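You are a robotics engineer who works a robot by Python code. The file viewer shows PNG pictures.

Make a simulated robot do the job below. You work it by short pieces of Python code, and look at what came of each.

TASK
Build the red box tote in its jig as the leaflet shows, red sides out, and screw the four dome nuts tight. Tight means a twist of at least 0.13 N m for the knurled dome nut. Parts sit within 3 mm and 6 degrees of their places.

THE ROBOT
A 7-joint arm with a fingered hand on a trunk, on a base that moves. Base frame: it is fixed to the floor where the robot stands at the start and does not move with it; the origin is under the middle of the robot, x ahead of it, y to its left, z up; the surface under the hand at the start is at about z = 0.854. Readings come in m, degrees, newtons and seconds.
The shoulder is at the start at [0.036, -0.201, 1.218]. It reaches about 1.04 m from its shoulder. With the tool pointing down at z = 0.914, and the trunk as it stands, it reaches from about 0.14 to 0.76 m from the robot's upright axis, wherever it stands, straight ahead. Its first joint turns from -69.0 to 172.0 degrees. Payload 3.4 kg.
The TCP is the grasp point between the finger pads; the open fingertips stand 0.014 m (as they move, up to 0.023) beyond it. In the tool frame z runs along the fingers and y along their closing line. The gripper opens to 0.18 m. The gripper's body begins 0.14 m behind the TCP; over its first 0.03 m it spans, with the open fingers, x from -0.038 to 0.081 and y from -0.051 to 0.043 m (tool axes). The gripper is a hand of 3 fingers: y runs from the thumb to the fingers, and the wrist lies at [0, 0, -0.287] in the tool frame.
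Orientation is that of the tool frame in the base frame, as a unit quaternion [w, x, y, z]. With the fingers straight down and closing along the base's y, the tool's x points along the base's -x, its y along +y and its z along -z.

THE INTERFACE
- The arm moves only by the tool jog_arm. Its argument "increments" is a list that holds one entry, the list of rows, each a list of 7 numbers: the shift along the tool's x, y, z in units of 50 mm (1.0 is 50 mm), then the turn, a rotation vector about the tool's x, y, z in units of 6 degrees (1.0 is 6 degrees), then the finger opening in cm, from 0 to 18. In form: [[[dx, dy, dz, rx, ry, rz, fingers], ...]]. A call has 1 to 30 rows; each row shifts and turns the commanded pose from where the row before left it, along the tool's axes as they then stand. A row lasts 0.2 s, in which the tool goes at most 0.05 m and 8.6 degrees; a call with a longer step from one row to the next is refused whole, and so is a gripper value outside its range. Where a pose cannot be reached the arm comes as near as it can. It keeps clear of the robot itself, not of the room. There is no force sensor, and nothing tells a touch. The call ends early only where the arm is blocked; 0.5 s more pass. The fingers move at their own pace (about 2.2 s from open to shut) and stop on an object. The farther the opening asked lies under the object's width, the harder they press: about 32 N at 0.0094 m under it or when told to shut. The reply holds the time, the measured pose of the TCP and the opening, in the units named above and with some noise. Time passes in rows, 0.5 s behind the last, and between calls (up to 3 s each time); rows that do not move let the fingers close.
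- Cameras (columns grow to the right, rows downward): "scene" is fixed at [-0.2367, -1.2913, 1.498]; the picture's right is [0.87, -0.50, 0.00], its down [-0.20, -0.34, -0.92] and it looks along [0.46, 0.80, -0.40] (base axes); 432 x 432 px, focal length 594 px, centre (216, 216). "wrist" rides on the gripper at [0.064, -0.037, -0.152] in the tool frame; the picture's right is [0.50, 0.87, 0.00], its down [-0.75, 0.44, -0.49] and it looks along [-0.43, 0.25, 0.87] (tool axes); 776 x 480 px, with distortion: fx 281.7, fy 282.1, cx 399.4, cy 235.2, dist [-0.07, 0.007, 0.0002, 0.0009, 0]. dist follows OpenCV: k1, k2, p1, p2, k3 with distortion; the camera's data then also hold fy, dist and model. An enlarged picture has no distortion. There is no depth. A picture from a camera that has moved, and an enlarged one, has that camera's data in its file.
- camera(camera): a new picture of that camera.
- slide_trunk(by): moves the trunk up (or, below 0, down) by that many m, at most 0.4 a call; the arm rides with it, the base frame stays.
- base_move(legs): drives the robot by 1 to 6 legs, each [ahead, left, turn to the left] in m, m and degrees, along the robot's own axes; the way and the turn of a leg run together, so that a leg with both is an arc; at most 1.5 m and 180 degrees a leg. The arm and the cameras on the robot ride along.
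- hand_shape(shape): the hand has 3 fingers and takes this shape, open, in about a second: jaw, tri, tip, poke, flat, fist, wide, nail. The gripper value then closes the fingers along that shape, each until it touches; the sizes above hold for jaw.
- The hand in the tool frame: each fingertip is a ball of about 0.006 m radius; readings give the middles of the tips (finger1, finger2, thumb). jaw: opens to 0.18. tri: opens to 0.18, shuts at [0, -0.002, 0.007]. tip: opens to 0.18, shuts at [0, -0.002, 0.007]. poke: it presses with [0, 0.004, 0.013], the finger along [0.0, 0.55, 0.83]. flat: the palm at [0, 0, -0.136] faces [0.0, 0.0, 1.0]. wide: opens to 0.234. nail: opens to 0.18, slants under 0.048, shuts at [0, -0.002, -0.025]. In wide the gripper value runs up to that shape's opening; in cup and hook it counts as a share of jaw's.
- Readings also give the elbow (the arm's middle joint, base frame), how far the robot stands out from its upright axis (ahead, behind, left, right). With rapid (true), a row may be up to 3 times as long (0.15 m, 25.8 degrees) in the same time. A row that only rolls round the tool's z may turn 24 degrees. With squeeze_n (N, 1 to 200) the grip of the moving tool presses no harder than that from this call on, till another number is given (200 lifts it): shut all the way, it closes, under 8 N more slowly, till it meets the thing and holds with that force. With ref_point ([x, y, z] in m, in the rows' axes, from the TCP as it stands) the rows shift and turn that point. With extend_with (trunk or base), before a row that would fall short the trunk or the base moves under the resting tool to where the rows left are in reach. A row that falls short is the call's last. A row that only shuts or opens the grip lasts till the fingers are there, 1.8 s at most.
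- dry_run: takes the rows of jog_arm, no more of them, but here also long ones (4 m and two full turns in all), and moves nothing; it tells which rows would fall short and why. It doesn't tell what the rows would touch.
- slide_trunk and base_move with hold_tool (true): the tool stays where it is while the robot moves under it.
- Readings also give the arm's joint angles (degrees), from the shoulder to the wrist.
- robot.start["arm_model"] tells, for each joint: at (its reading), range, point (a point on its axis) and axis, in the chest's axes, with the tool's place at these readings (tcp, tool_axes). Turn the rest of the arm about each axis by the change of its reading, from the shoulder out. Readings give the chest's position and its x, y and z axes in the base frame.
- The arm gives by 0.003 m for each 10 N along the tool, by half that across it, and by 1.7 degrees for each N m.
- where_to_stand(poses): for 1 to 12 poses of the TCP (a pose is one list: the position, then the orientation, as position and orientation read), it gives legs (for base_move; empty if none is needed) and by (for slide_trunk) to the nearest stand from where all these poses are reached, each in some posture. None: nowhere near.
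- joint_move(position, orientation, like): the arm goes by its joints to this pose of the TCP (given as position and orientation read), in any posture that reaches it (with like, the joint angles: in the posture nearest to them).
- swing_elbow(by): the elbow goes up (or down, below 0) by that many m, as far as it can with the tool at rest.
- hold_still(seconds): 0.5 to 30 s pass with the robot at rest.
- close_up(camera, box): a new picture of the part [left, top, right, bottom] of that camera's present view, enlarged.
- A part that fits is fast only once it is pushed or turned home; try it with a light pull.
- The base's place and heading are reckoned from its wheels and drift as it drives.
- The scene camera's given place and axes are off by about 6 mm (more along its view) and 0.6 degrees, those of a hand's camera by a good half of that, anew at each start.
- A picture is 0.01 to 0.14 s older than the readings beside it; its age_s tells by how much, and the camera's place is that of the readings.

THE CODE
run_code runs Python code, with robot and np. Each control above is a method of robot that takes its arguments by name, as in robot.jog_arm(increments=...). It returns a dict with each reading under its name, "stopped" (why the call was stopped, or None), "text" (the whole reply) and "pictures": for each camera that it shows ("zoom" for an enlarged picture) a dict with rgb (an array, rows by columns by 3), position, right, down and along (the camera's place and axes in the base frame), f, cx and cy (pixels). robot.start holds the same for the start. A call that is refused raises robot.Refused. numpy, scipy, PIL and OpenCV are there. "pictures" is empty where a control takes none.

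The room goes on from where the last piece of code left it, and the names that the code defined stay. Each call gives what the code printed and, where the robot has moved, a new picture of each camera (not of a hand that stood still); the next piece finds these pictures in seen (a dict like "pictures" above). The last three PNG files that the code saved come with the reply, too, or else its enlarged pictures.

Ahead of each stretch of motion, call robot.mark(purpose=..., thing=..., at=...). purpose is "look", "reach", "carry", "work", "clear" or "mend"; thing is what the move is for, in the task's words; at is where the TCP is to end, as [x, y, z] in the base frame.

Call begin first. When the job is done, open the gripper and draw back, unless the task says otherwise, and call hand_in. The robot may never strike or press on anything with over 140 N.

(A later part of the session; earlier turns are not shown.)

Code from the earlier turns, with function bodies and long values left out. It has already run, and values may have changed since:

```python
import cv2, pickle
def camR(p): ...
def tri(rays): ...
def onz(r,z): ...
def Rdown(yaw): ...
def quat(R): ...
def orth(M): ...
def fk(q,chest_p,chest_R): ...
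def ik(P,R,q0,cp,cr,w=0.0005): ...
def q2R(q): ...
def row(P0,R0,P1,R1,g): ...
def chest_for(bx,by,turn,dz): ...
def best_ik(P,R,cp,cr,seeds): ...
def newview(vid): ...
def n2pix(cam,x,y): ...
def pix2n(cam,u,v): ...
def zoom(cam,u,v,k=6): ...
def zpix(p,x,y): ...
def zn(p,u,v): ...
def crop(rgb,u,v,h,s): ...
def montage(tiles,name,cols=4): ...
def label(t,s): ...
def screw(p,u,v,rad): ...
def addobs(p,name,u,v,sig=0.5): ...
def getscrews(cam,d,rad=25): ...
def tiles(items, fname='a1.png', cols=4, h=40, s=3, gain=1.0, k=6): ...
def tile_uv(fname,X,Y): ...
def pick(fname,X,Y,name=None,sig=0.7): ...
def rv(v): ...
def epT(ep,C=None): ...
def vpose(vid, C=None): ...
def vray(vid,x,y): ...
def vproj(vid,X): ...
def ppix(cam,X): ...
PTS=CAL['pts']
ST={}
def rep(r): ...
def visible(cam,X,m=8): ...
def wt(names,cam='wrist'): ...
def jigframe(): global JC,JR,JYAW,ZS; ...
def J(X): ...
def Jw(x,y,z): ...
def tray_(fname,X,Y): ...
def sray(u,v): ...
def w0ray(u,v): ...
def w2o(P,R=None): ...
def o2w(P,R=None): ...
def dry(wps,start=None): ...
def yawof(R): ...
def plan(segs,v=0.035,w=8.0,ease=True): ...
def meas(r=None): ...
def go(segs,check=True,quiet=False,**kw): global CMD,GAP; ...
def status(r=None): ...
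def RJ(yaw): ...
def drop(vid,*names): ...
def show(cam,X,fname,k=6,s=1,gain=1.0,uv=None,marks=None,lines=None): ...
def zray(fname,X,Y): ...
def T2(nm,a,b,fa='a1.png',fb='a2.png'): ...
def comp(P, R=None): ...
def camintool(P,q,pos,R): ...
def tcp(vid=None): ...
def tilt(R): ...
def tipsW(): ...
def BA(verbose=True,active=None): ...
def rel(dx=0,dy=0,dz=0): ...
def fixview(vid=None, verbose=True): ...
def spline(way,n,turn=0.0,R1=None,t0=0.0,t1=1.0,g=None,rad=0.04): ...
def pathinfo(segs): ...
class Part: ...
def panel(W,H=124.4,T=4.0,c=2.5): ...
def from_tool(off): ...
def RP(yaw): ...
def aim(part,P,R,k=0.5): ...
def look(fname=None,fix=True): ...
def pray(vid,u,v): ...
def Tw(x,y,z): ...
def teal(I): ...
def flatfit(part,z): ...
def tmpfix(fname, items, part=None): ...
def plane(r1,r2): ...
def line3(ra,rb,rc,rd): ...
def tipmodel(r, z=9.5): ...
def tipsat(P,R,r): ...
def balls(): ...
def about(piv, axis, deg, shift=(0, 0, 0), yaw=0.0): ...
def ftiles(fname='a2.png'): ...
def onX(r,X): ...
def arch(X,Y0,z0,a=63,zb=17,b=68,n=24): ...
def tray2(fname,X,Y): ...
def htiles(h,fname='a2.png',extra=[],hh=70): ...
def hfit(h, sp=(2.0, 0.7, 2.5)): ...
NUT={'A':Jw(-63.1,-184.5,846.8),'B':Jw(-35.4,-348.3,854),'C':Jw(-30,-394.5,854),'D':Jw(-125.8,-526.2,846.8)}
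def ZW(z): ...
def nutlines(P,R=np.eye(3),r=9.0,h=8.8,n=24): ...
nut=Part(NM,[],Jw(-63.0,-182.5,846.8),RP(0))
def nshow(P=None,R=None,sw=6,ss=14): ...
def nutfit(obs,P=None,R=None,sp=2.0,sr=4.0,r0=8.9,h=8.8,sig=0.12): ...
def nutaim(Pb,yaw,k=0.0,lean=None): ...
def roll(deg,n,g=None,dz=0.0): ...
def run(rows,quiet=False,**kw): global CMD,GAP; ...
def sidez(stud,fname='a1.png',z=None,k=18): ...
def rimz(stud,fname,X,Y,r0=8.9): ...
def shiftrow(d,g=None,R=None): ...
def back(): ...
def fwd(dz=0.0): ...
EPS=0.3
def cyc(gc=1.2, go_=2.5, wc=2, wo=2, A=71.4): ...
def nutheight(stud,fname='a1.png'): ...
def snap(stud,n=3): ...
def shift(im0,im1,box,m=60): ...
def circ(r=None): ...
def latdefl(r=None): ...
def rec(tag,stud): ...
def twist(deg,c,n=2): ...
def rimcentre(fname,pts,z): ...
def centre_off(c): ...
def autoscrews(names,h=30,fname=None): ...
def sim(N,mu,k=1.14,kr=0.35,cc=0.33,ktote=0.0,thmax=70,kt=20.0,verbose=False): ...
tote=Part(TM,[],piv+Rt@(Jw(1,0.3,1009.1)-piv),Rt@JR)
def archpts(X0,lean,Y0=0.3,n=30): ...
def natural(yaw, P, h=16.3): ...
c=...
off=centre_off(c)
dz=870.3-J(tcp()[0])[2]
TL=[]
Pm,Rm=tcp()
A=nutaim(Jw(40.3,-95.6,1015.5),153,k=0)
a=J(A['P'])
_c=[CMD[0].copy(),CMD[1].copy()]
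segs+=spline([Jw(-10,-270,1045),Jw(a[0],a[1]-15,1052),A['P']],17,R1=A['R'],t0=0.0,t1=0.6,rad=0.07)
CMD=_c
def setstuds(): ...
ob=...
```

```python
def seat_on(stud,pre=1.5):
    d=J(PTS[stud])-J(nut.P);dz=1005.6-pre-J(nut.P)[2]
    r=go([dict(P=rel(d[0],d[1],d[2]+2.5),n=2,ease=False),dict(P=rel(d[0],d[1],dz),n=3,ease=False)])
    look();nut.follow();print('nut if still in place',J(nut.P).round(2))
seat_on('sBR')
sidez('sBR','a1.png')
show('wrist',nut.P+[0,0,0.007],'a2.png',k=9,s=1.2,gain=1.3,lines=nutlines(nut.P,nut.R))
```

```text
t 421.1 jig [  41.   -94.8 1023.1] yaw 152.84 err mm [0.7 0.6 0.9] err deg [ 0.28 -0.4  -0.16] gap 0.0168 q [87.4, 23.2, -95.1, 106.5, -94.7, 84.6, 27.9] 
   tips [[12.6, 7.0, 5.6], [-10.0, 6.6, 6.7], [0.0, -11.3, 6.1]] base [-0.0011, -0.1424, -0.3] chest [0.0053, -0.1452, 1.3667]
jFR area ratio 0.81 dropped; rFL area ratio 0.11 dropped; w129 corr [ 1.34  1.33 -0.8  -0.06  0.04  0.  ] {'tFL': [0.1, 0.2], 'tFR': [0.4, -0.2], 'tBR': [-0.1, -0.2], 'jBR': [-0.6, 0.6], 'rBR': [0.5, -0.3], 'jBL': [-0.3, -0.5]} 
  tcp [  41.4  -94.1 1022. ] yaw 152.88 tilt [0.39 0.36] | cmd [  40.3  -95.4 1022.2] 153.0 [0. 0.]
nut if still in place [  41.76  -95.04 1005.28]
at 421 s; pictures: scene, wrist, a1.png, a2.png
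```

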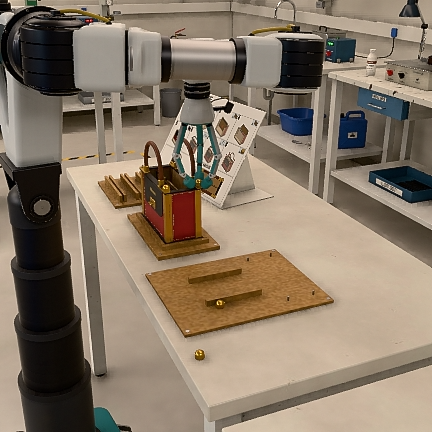

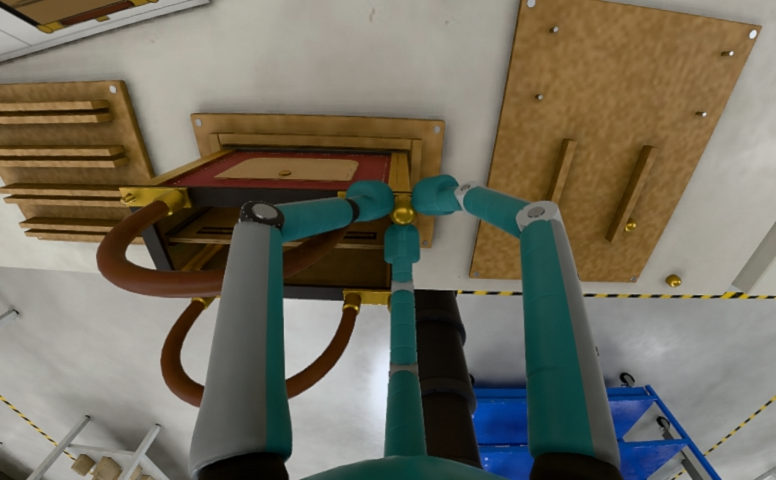

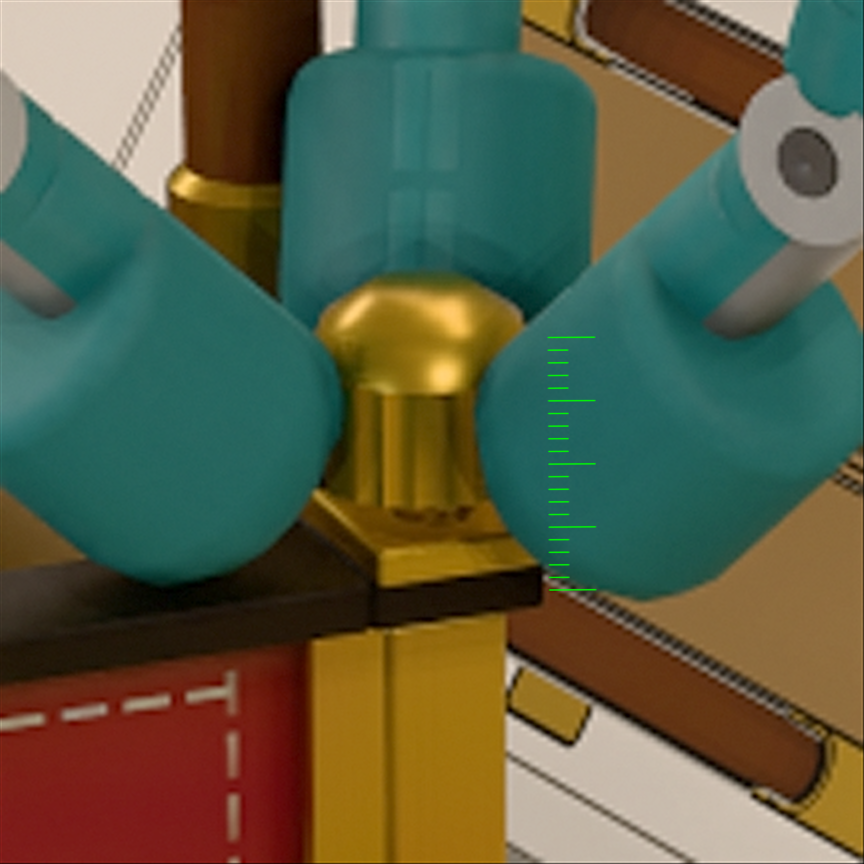

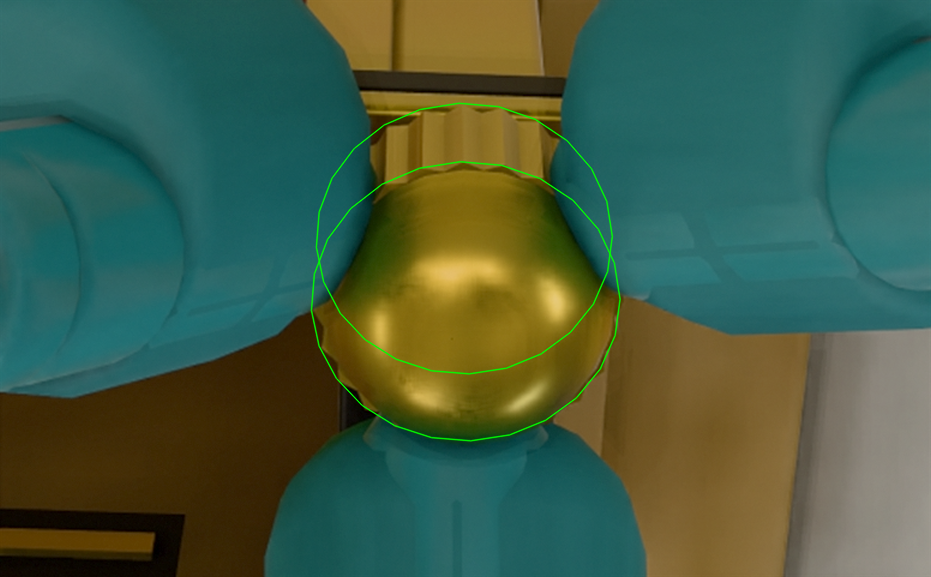

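```python
import inspect
status()
print(circ(), latdefl())
```

```text
t 421.1 jig [  41.   -94.8 1023.1] yaw 152.84 err mm [0.7 0.6 0.9] err deg [ 0.28 -0.4  -0.16] gap 0.0168 q [87.4, 23.2, -95.1, 106.5, -94.7, 84.6, 27.9] 
   tips [[12.6, 7.0, 5.6], [-10.0, 6.6, 6.7], [0.0, -11.3, 6.1]] base [-0.0011, -0.1424, -0.3] chest [0.0053, -0.1452, 1.3667]
(array([1.3987, 1.2247]), np.float64(12.602536416907867)) [[14.4, -0.2, 5.6], [12.0, -0.7, 6.7], [11.3, -0.0, 6.1]]
at 421 s; pictures: none, as the robot has not moved
```

```python
rec('start','sBR');montage(TL[-1:],'a2.png',1)
sidez('sBR')
```

```text
start t 421.1 tcp [  41.4  -94.1 1022. ] yaw err cam -0.12 read -0.16 yaw 152.9 gap 0.0168 r,lat,z [[14.4, -0.2, 5.6], [12.0, -0.7, 6.7], [11.3, -0.0, 6.1]] centre [1.4 1.2] 12.6
at 421 s; pictures: a2.png, a1.png
```

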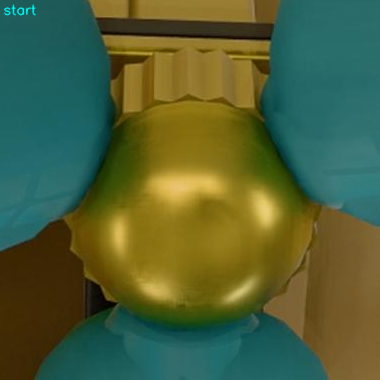

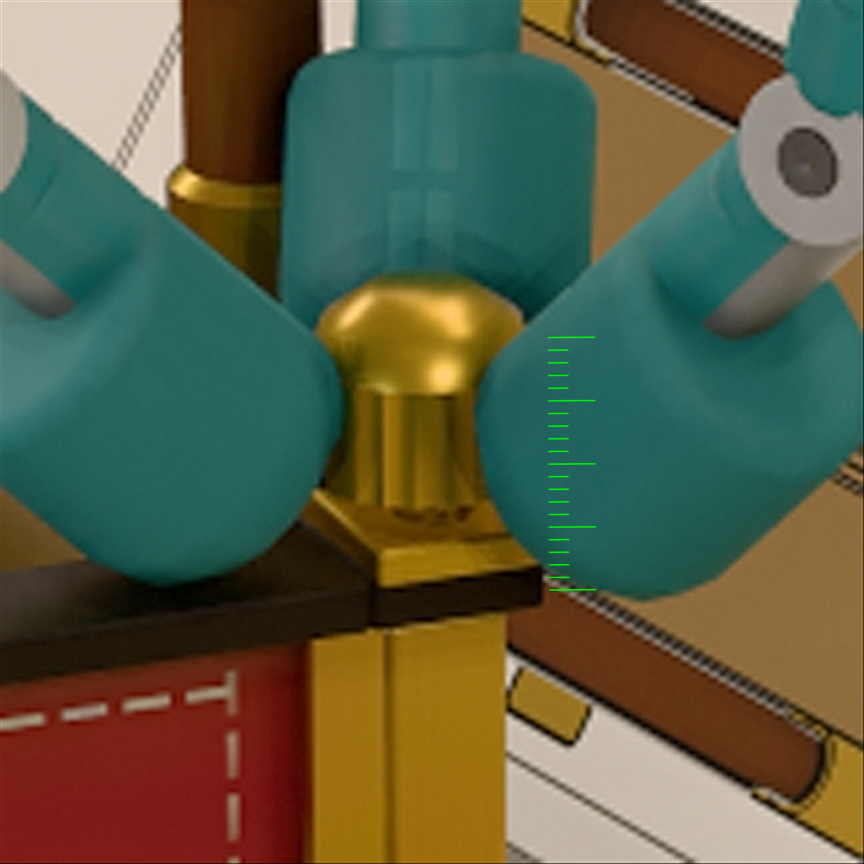

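```python
robot.mark(purpose="work",thing="dome nut",at=[float(v) for v in CMD[0]])
B0=snap('sBR')
r=run(roll(66,3,dz=0.2))
rec('s1','sBR');montage(TL[-2:],'a2.png',2)
sidez('sBR');B1=snap('sBR')
print(shift(B0,B1,(350,260,500,330)),shift(B0,B1,(370,560,540,660)))
```

```text
t 422.3 jig [  39.9  -95.1 1022. ] yaw 87.0 err mm [-0.4  0.3  0. ] err deg [ 0.34 -0.31 -0.  ] gap 0.0178 q [85.8, 23.3, -93.5, 106.2, -95.7, 86.0, 93.3] 
   tips [[12.2, 6.7, 5.1], [-9.4, 5.5, 5.7], [0.0, -12.2, 6.4]] base [-0.0011, -0.1424, -0.3] chest [0.0058, -0.1453, 1.3678]
s1 t 422.3 tcp [  41.6  -94.1 1021.4] yaw err cam 0.10 read -0.00 yaw 87.1 gap 0.0178 r,lat,z [[13.9, -0.3, 5.1], [10.9, -0.1, 5.7], [12.2, -0.0, 6.4]] centre [1.7 0.1] 12.4
(array([-60.    , -38.1511]), 0.2675631046295166) (array([1.9176, 1.7146]), 0.5218571424484253)
at 422 s; pictures: scene, wrist, a2.png, a1.png
```

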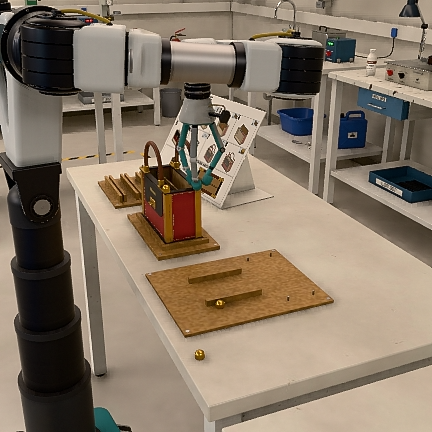

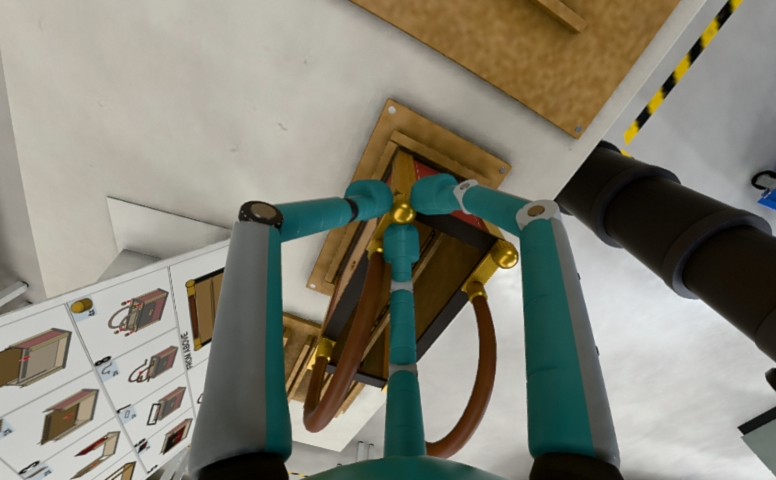

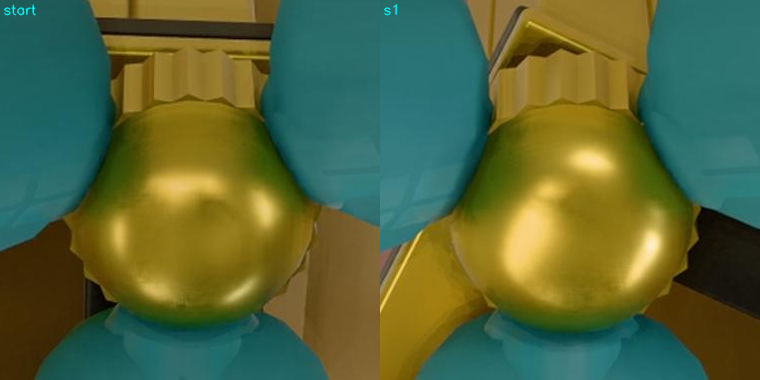

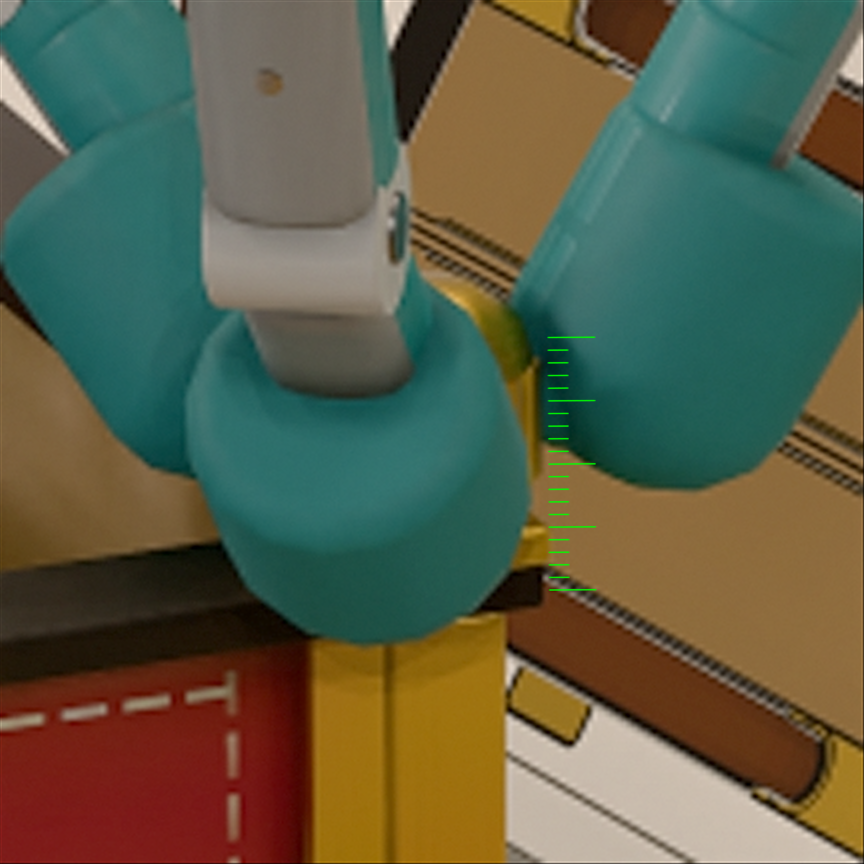

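```python
print(EPS)
r=run(roll(EPS*2,2,2.9)+roll(-68,3,2.9))
rec('open','sBR');sidez('sBR');B1=snap('sBR')
print(shift(B0,B1,(350,260,500,330)),shift(B0,B1,(370,560,540,660)),shift(B0,B1,(370,370,460,420)))
montage(TL[-2:],'a2.png',2)
p=show('wrist',PTS['sBR']+[0,0,0.004],'a3.png',k=9,s=2,gain=1.4)
```

```text
0.3
t 423.9 jig [  39.5  -95.  1021.4] yaw 154.5 err mm [-0.8  0.4 -0.6] err deg [ 0.11 -0.02  0.1 ] gap 0.0284 q [86.8, 23.1, -94.8, 106.0, -94.9, 85.1, 25.8] 
   tips [[17.9, 10.0, 6.1], [-17.4, 10.4, 6.6], [-0.4, -21.3, 6.5]] base [-0.0011, -0.1424, -0.3] chest [0.006, -0.1453, 1.3677]
open t 423.9 tcp [  41.9  -94.5 1020.1] yaw err cam 0.19 read 0.10 yaw 154.6 gap 0.0284 r,lat,z [[20.5, -0.3, 6.1], [20.3, -0.3, 6.6], [21.3, -0.4, 6.5]] centre [ 0.1 -0.6] 20.7
(array([0.2799, 1.029 ]), 0.9944714903831482) (array([0.0509, 0.1335]), 0.99374920129776) (array([-1.5608,  1.5687]), 0.9257005453109741)
at 424 s; pictures: scene, wrist, a1.png, a2.png, a3.png
```

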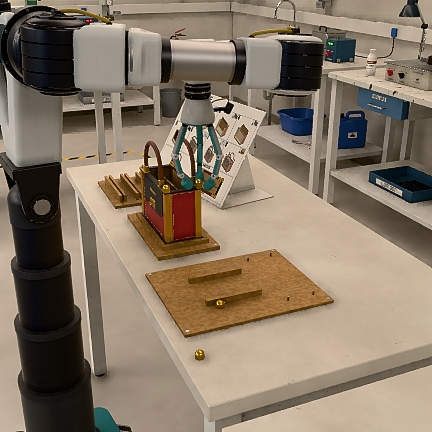

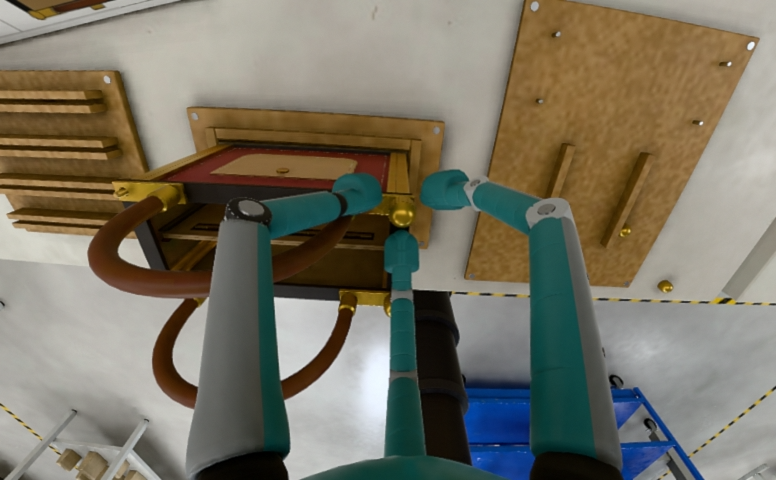

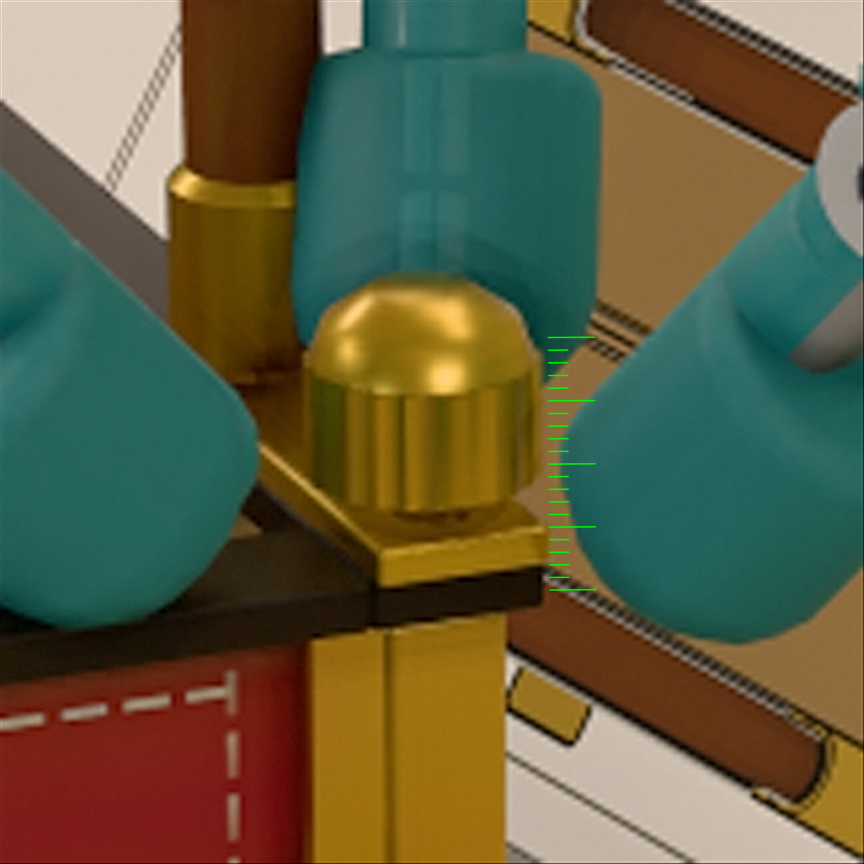

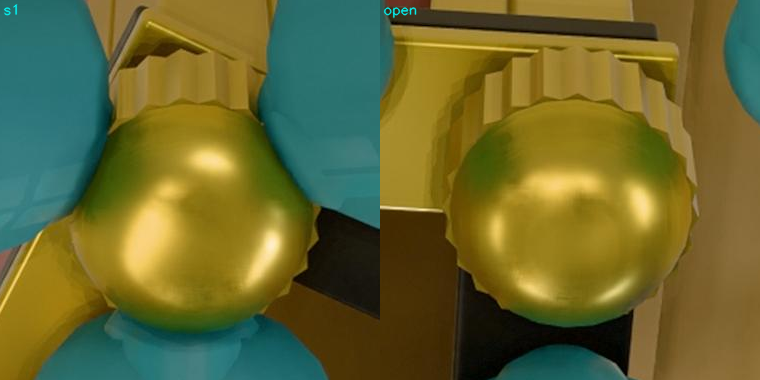

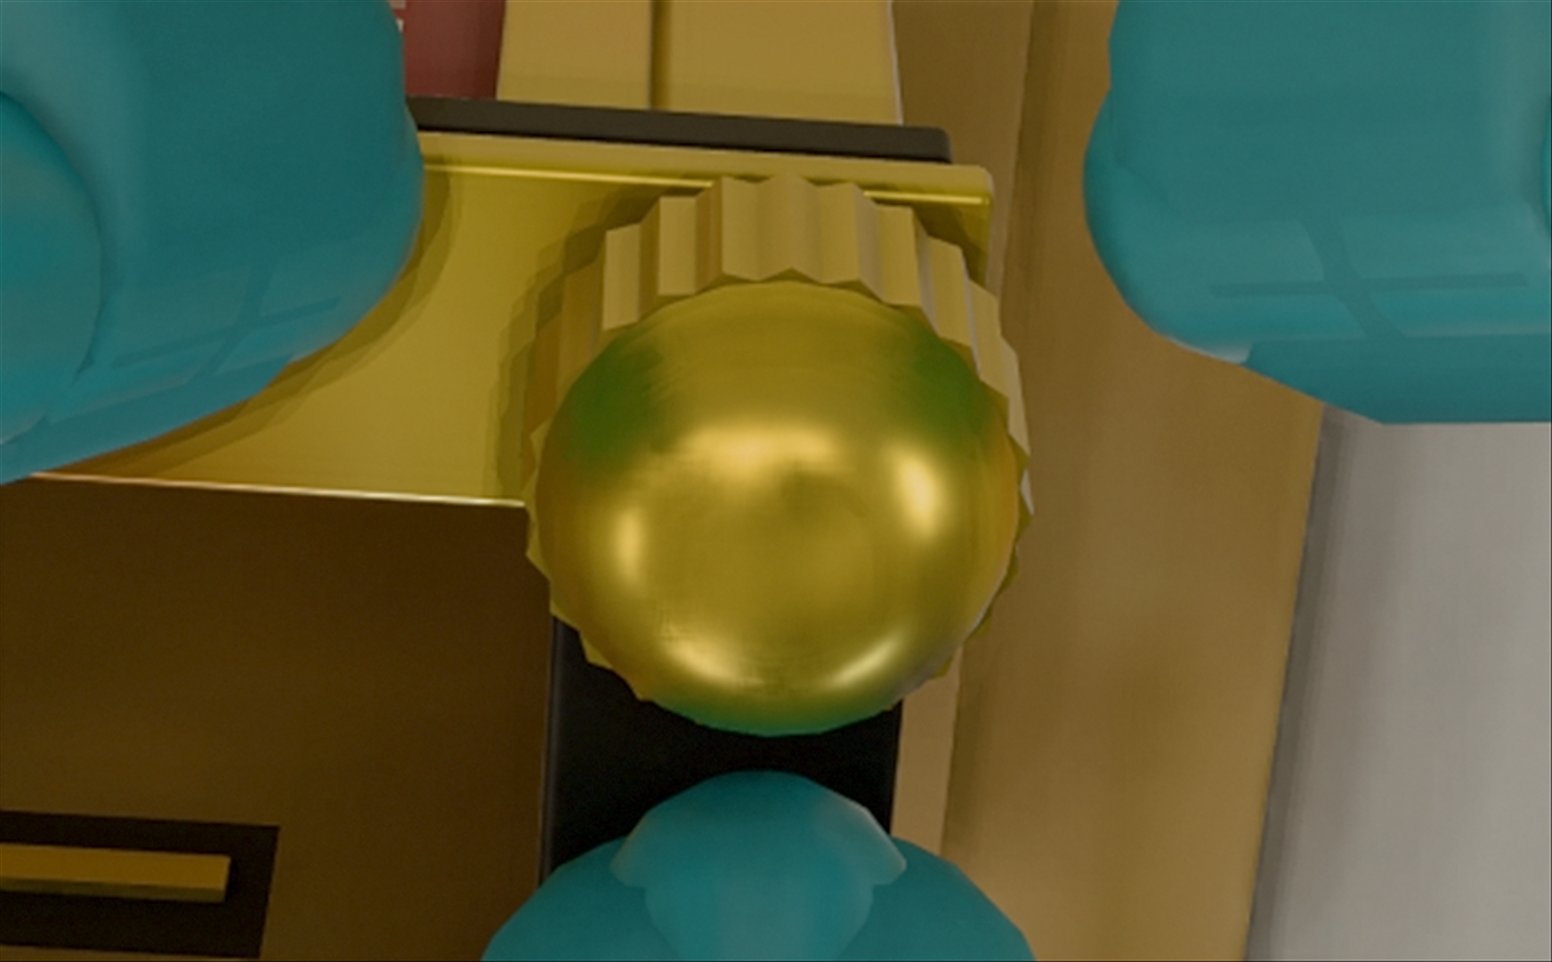

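```python
c,ph=rimcentre('a3.png',[(723,274),(793,268),(862,281),(921,306),(658,294),(603,331),(531,433),(527,553),(551,614),(589,661),(1028,462),(1032,514),(1018,572)],1014.3)
print(centre_off(c))
r=run(roll(EPS*3,3,1.2),squeeze_n=9)
rec('grip','sBR');montage(TL[-2:],'a2.png',2);sidez('sBR')
```

```text
centre [ 41.66 -95.24   8.97] rms 0.03 tooth phase 1.3 [1.2 0.8 0.3 1.1 1.2 1.2 1.  0.9 2.1 1.7 0.1 2.2 2.5]
[-0.7024  0.5386]
t 425.2 jig [  40.   -93.7 1020.2] yaw 153.78 err mm [-0.4  1.7 -1.8] err deg [ 0.09 -0.13  0.28] gap 0.017 q [86.7, 23.1, -94.7, 106.0, -94.9, 85.1, 26.7] 
   tips [[12.3, 7.3, 6.6], [-10.8, 7.8, 5.7], [-0.4, -13.2, 7.2]] base [-0.0011, -0.1424, -0.3] chest [0.0061, -0.1455, 1.3677]
grip t 425.2 tcp [  41.4  -93.8 1020.1] yaw err cam 0.25 read 0.28 yaw 153.7 gap 0.017 r,lat,z [[14.3, 0.2, 6.6], [13.3, -1.4, 5.7], [13.2, -0.4, 7.2]] centre [0.6 0.4] 13.6
at 425 s; pictures: scene, wrist, a2.png, a1.png
```

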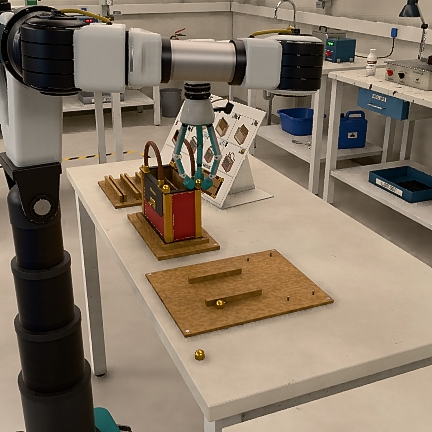

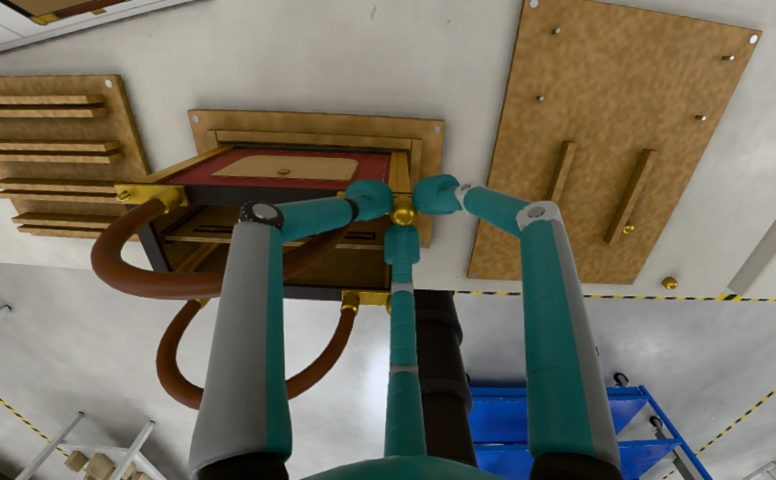

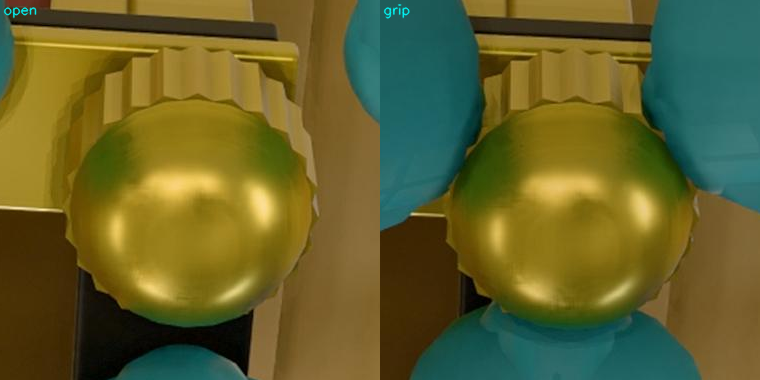

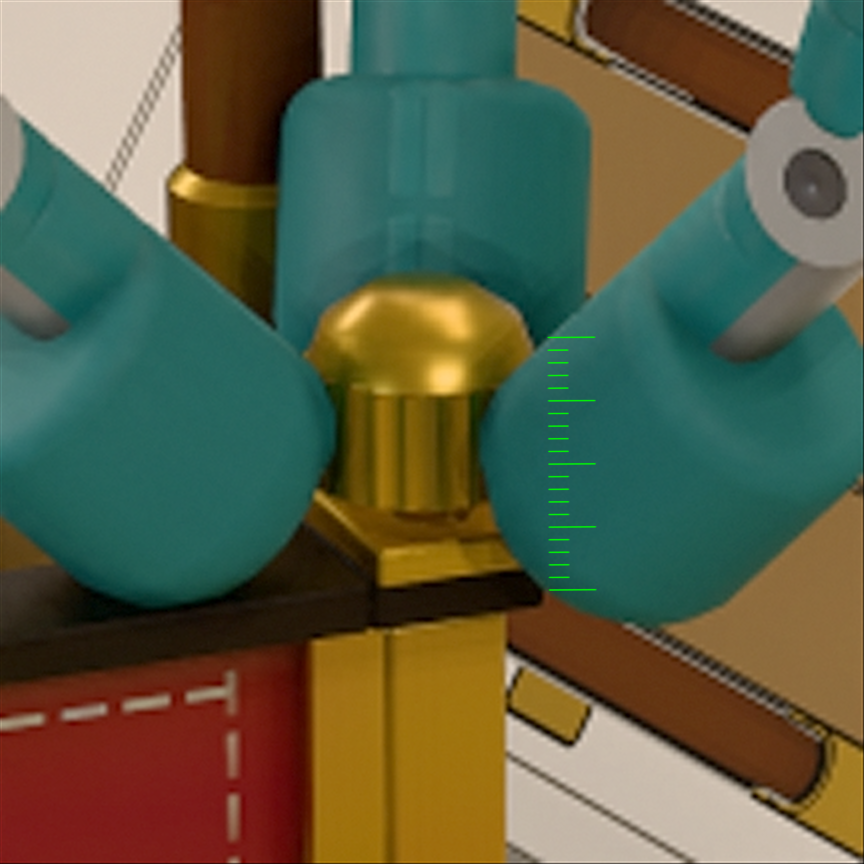

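```python
def gripok(r=None,rmin=11.0,cmax=4.0):
    c,rad=circ(r);Pm,Rm=meas(r or ST['last']);Pw,Rw=o2w(*CMD);ye=(yawof(Rm)-yawof(Rw)+180)%360-180
    return (rad>rmin and np.linalg.norm(c)<cmax and abs(ye)<0.9),c,rad,ye
def strokes(n,A=67.0,dz=0.0,gc=1.2,go_=2.8,stud=None,ref=None,box=(350,260,500,330),box2=(370,560,540,660)):
    for i in range(n):
        rows=roll(A,3,gc,dz=dz)+roll(EPS*2,2,go_)+roll(-A-EPS*4,3,go_)+roll(EPS*2,2,gc)
        r=run(rows,quiet=True)
        ok,c,rad,ye=gripok(r)
        s='t %.1f z %.1f centre %s r %.1f yawerr %.2f lat %s'%(r['clock'],J(meas(r)[0])[2],c.round(1),rad,ye,latdefl(r))
        print(s)
        if r['stopped'] or not ok: print('HALT');return False
    return True
strokes(4)
rec('5','sBR');sidez('sBR');B1=snap('sBR')
print(shift(B0,B1,(350,260,500,330)),shift(B0,B1,(370,560,540,660)),shift(B0,B1,(370,370,460,420)))
montage(TL[-2:],'a2.png',2)
```

```text
t 427.8 z 1019.8 centre [1.  1.6] r 12.7 yawerr 0.28 lat [[14.3, -0.5, 6.7], [12.4, 0.3, 5.8], [11.1, 0.4, 5.6]]
t 430.4 z 1019.9 centre [0.4 1.2] r 13.7 yawerr 0.42 lat [[14.6, -0.0, 7.2], [13.9, -0.2, 6.6], [12.4, -0.4, 7.2]]
t 433.1 z 1019.8 centre [0.4 1.6] r 13.5 yawerr 0.17 lat [[14.6, -0.0, 7.2], [13.8, 0.8, 6.0], [11.9, -0.0, 7.1]]
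t 435.6 z 1020.1 centre [0.4 1.6] r 13.5 yawerr 0.53 lat [[14.6, -0.0, 7.2], [13.8, 0.8, 6.0], [11.9, -0.0, 7.1]]
5 t 435.6 tcp [  41.6  -93.9 1020. ] yaw err cam 0.49 read 0.53 yaw 154.0 gap 0.0177 r,lat,z [[14.6, -0.0, 7.2], [13.8, 0.8, 6.0], [11.9, -0.0, 7.1]] centre [0.4 1.6] 13.5
(array([-11.7734,  10.3297]), 0.9965270161628723) (array([-8.9645,  1.2586]), 0.9205923676490784) (array([-10.6164,  10.7916]), 0.990053117275238)
at 436 s; pictures: scene, wrist, a1.png, a2.png
```

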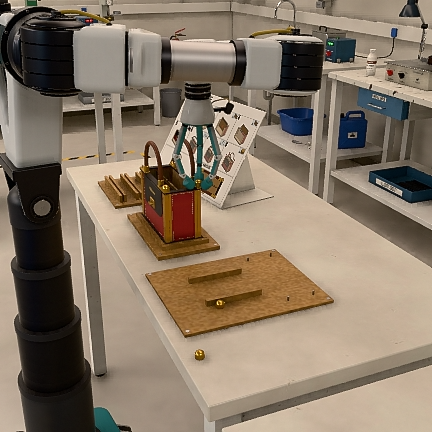

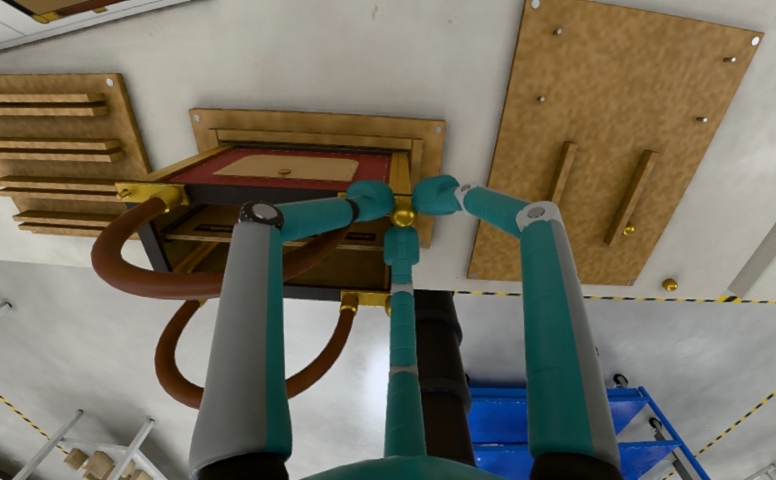

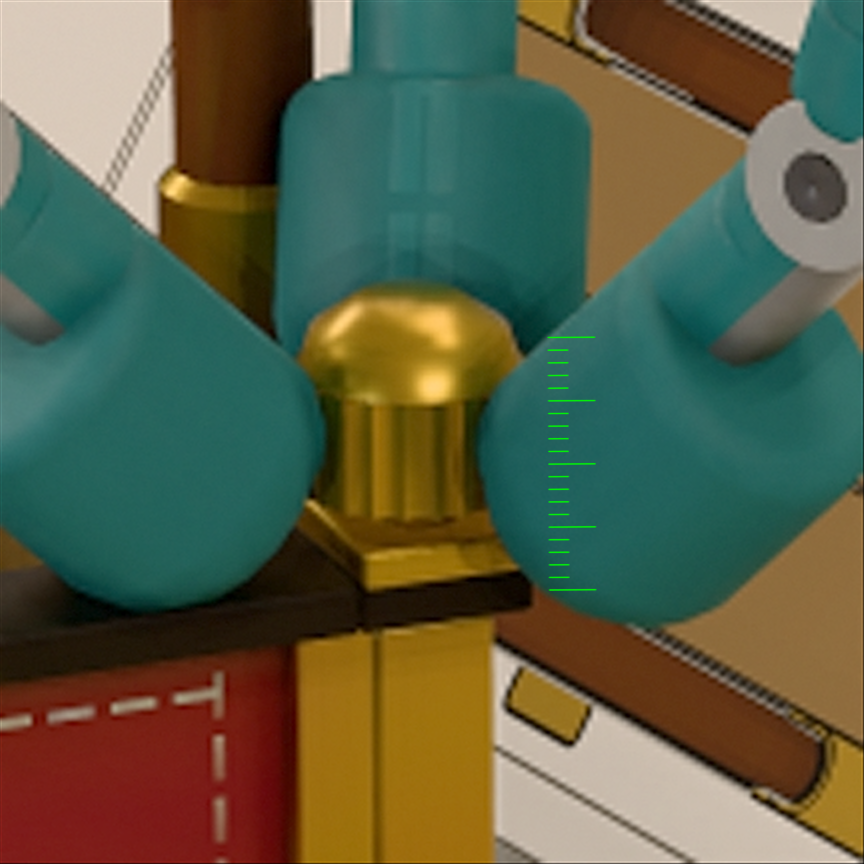

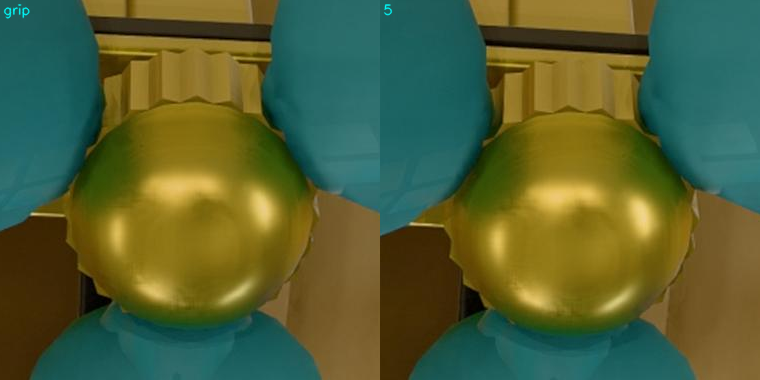

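```python
def descent(B0,stud):
    B1=snap(stud);a=shift(B0,B1,(350,260,500,330));k=shift(B0,B1,(370,370,460,420));f=shift(B0,B1,(300,600,420,680))
    print('dome',a,'knurl',k,'frame',f,'descent mm %.2f'%((a[0][1]-f[0][1])/12.6));return B1
strokes(12,dz=0.08)
rec('17','sBR');sidez('sBR');B1=descent(B0,'sBR')
montage(TL[-2:],'a2.png',2)
```

```text
t 438.2 z 1020.3 centre [0.1 0.6] r 12.5 yawerr 0.53 lat [[12.9, -0.7, 6.8], [12.6, 0.8, 6.7], [11.9, -0.0, 7.1]]
t 440.9 z 1020.0 centre [-0.3  1.2] r 13.1 yawerr 0.28 lat [[13.4, 0.1, 7.3], [14.0, -0.4, 6.9], [11.9, -0.0, 7.1]]
t 443.6 z 1020.8 centre [0.3 1.3] r 12.6 yawerr 0.28 lat [[13.4, 0.1, 7.3], [12.8, 0.9, 5.4], [11.3, 0.2, 6.1]]
t 446.5 z 1020.9 centre [0.2 0.3] r 12.0 yawerr 0.28 lat [[12.3, 1.3, 5.8], [12.0, 0.2, 7.0], [11.7, -0.0, 6.6]]
t 449.1 z 1022.3 centre [0.3 1.8] r 12.4 yawerr 0.28 lat [[13.3, -1.1, 5.9], [12.8, 0.6, 5.8], [10.6, -0.0, 5.7]]
t 451.8 z 1021.5 centre [0.2 0.9] r 12.9 yawerr 0.28 lat [[13.5, 0.8, 6.1], [13.1, 0.7, 5.3], [12.0, 0.6, 6.5]]
t 454.4 z 1021.1 centre [0.6 1.8] r 12.6 yawerr 0.39 lat [[13.9, -0.4, 7.1], [12.6, 1.2, 6.9], [10.8, -0.0, 5.3]]
t 457.0 z 1021.6 centre [0.4 1.7] r 13.6 yawerr 0.42 lat [[14.8, 1.0, 6.7], [14.0, -0.0, 6.4], [11.9, 0.2, 6.1]]
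t 459.6 z 1022.8 centre [-0.1  1.4] r 12.5 yawerr 0.28 lat [[12.9, -0.8, 6.5], [13.1, 1.1, 7.1], [11.1, -0.0, 6.0]]
t 462.2 z 1022.6 centre [0.8 1. ] r 12.8 yawerr 0.42 lat [[14.0, -0.2, 6.7], [12.4, 0.7, 7.0], [11.8, -0.2, 6.0]]
t 464.9 z 1021.4 centre [-0.3  0.3] r 12.3 yawerr 0.42 lat [[12.2, 0.3, 7.1], [12.6, 1.2, 6.2], [12.0, 0.1, 4.9]]
t 467.5 z 1021.7 centre [0.6 1. ] r 12.4 yawerr 0.06 lat [[13.4, 0.4, 6.8], [12.4, -0.5, 6.5], [11.4, 0.3, 5.4]]
17 t 467.5 tcp [  41.7  -94.1 1020.6] yaw err cam 0.10 read 0.06 yaw 153.6 gap 0.0176 r,lat,z [[13.4, 0.4, 6.8], [12.4, -0.5, 6.5], [11.4, 0.3, 5.4]] centre [0.6 1. ] 12.4
dome (array([-6.2465, 26.7628]), 0.9964559078216553) knurl (array([-3.8886, 26.6402]), 0.9168310761451721) frame (array([-5.9979,  0.3925]), 0.9965810775756836) descent mm 2.09
at 468 s; pictures: scene, wrist, a1.png, a2.png
```

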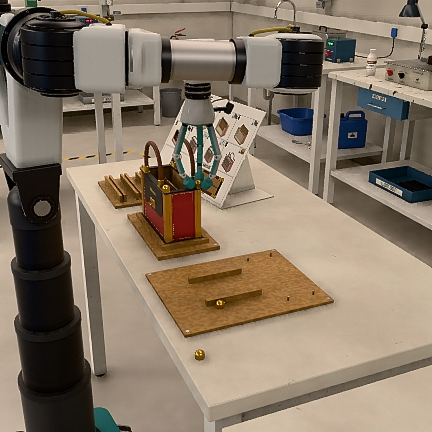

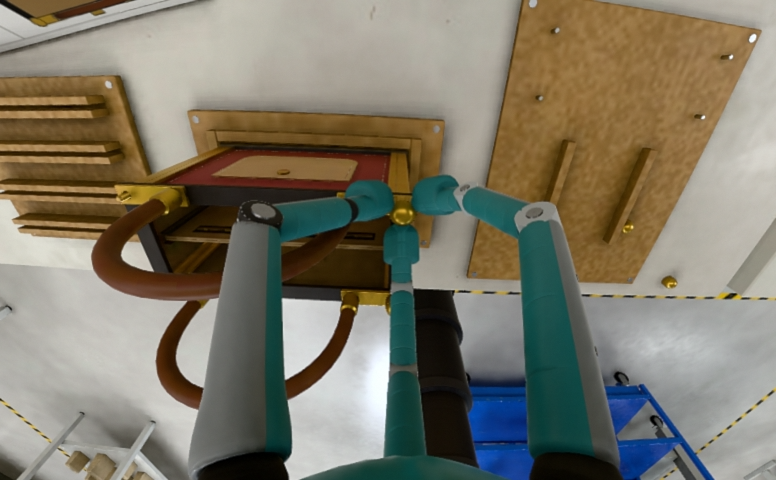

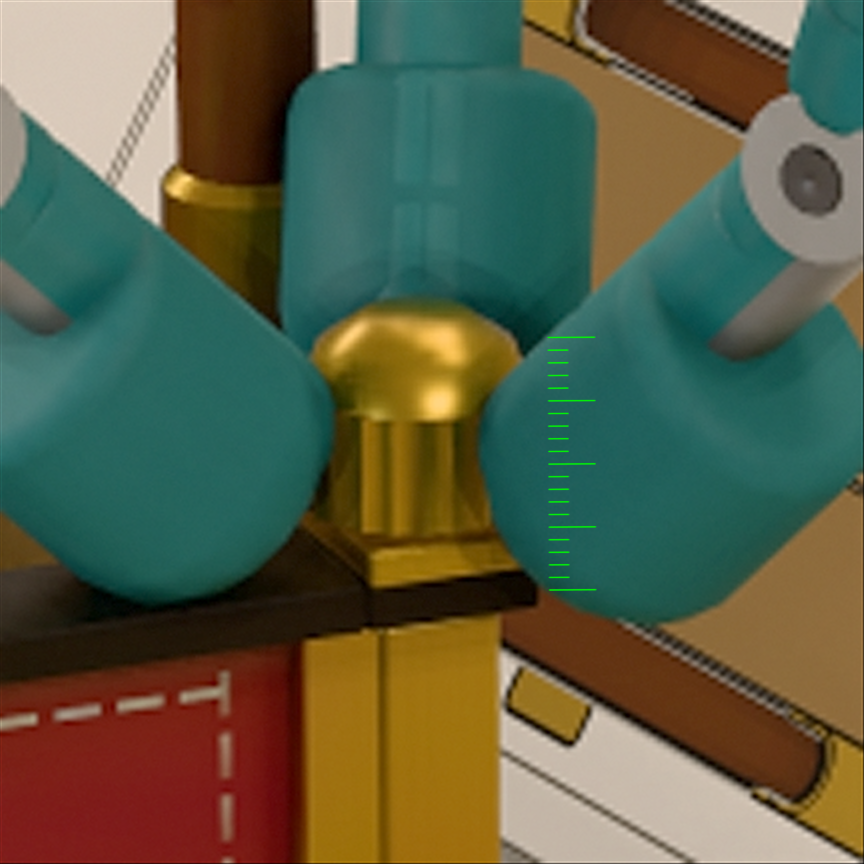

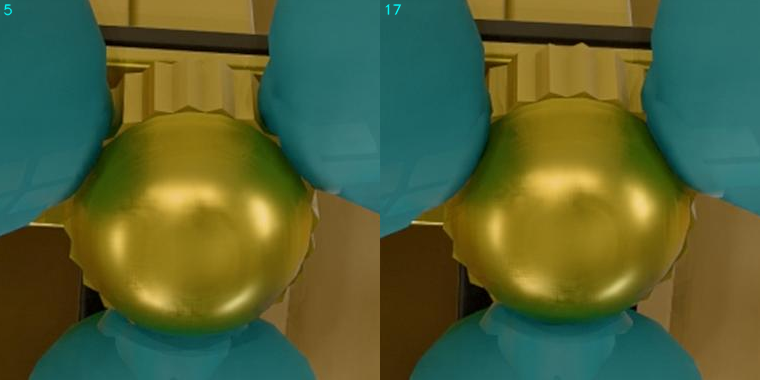

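```python
import io,contextlib
def qlook():
    with contextlib.redirect_stdout(io.StringIO()): look()
def desc(B0,stud,boxes=((350,260,500,330),(300,600,420,680)),k=12.6,n=2):
    B1=snap(stud,n);a=shift(B0,B1,boxes[0]);f=shift(B0,B1,boxes[1]);return (a[0][1]-f[0][1])/k,f[0],min(a[1],f[1])
def strokes2(n,zt,stud,B0,A=67.0,gc=1.2,go_=2.8,stop=None,**dk):
    out=[]
    for i in range(n):
        z=J(tcp()[0])[2];dz=float(np.clip((z-zt(i))*0.7,-0.8,1.2)) if abs(z-zt(i))>0.25 else 0.0
        rows=roll(A,3,gc)+roll(EPS*2,2,go_)+roll(-A-EPS*4,3,go_,dz=dz)+roll(EPS*2,2,gc)
        r=run(rows,quiet=True);ok,c,rad,ye=gripok(r);qlook()
        d=desc(B0,stud,**dk) if B0 is not None else (0,np.zeros(2),0)
        print('t %.1f tcp %s centre %s r %.1f yawerr %.2f descent %.2f frame %s q %.2f'%(r['clock'],J(tcp()[0]).round(1),c.round(1),rad,ye,d[0],d[1].round(1),d[2]))
        out.append(d[0])
        if r['stopped'] or not ok: print('HALT');break
        if stop is not None and d[0]>stop: print('near the foot');break
    return out
D=strokes2(8,lambda i:max(1018.8,1019.3-0.1*i),'sBR',B0,stop=3.05)
rec('25','sBR');sidez('sBR');montage(TL[-2:],'a2.png',2)
```

```text
t 470.1 tcp [  42.2  -93.8 1019.7] centre [-0.2  1.6] r 13.2 yawerr 0.06 descent 2.21 frame [-5.9  0.3] q 1.00
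t 472.7 tcp [  41.8  -93.6 1019.4] centre [0.7 1.4] r 12.6 yawerr 0.53 descent 2.34 frame [-5.9  0.3] q 1.00
t 475.3 tcp [  41.7  -93.9 1019.4] centre [0.1 0. ] r 12.6 yawerr 0.42 descent 2.43 frame [-5.8  0.4] q 1.00
t 478.0 tcp [  42.8  -93.7 1019.2] centre [-0.3  1.6] r 12.8 yawerr 0.42 descent 2.57 frame [-11.7   0.9] q 0.99
t 480.7 tcp [  42.7  -94.6 1018.8] centre [-2.9  0.2] r 13.4 yawerr 0.06 descent 2.47 frame [-31.8  -0.9] q 0.98
t 483.2 tcp [  43.4  -94.6 1019. ] centre [-1.4 -0. ] r 13.4 yawerr 0.17 descent 2.62 frame [-27.5  -0.3] q 0.98
t 487.9 tcp [  43.5  -94.2 1018.8] centre [-3.   0.9] r 13.5 yawerr -0.05 descent 2.66 frame [-30.5  -1. ] q 0.97
t 490.5 tcp [  42.   -94.  1018.8] centre [-0.9  1.5] r 12.5 yawerr -0.05 descent 2.89 frame [-18.6   2.3] q 0.99
25 t 490.5 tcp [  42.1  -94.  1018.9] yaw err cam 0.13 read -0.05 yaw 153.6 gap 0.0175 r,lat,z [[12.1, -1.0, 5.2], [14.0, 0.8, 7.4], [11.0, -0.3, 6.5]] centre [-0.9  1.5] 12.5
at 491 s; pictures: scene, wrist, a1.png, a2.png
```

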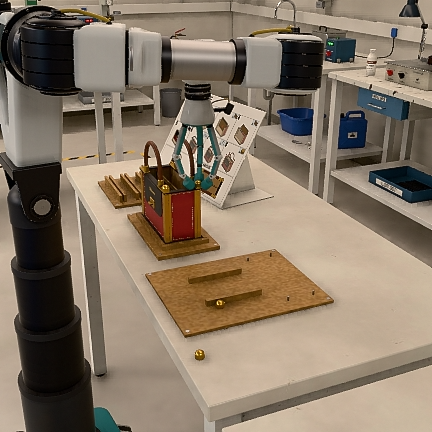

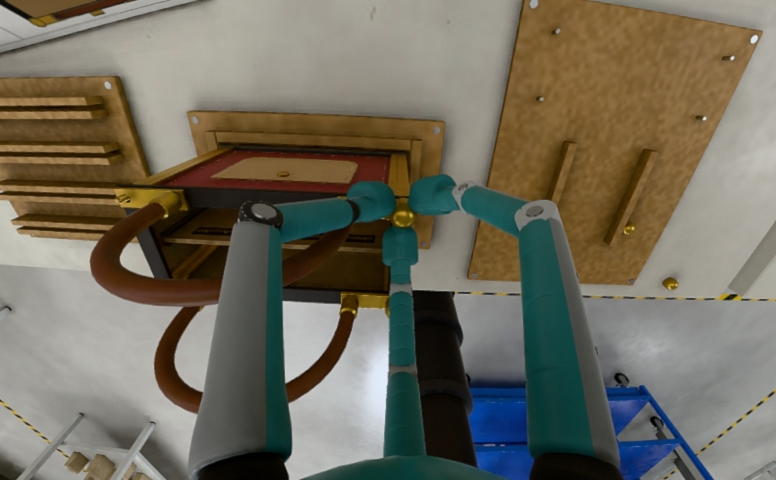

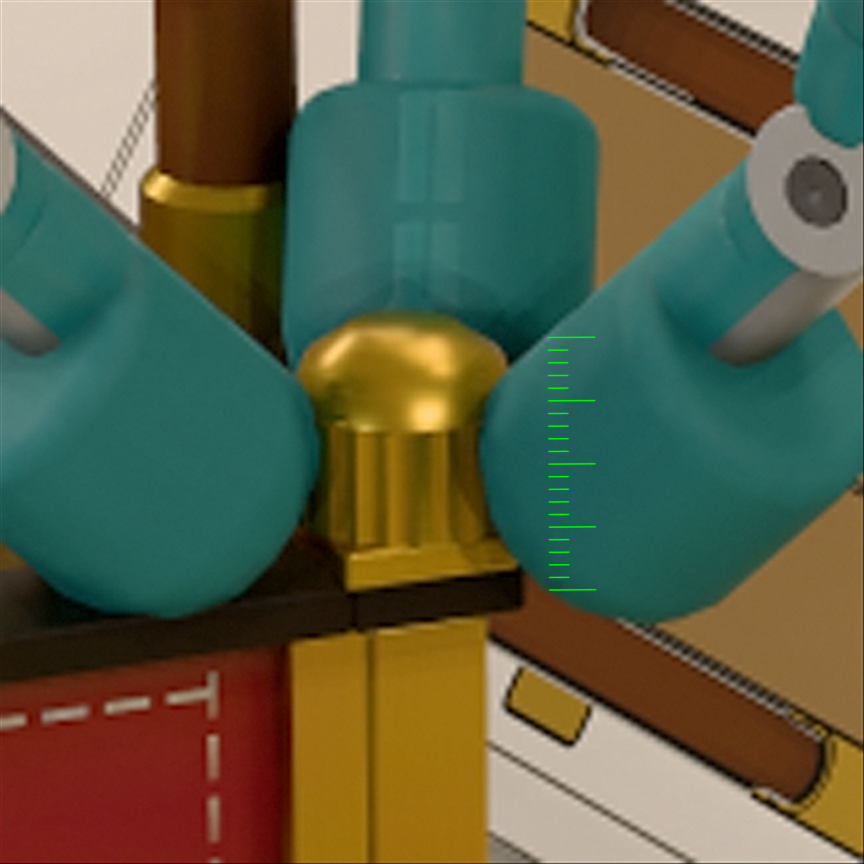

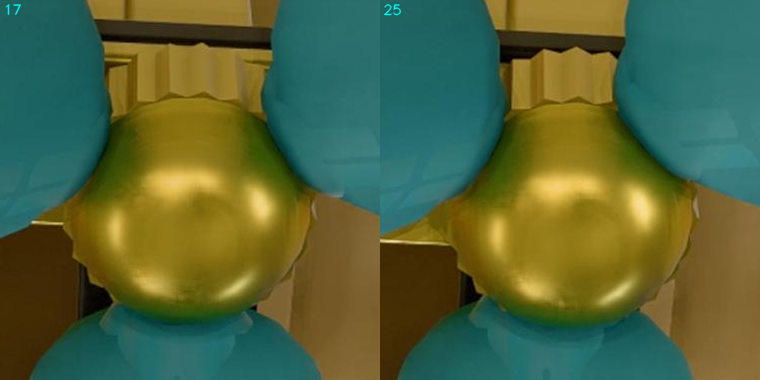

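```python
show('scene',Jw(10,-97,856),'a1.png',k=7,s=2,gain=1.3)
show('scene',PTS['sBR']+[0,0,-0.006],'a2.png',k=30,s=2,gain=1.5)
show('wrist',Jw(30,0,1000),'a3.png',k=2,s=2,gain=1.4,marks=[PTS[k] for k in ('sFL','sBL','sFR','sBR')])
```

```text
at 491 s; pictures: a1.png, a2.png, a3.png
```

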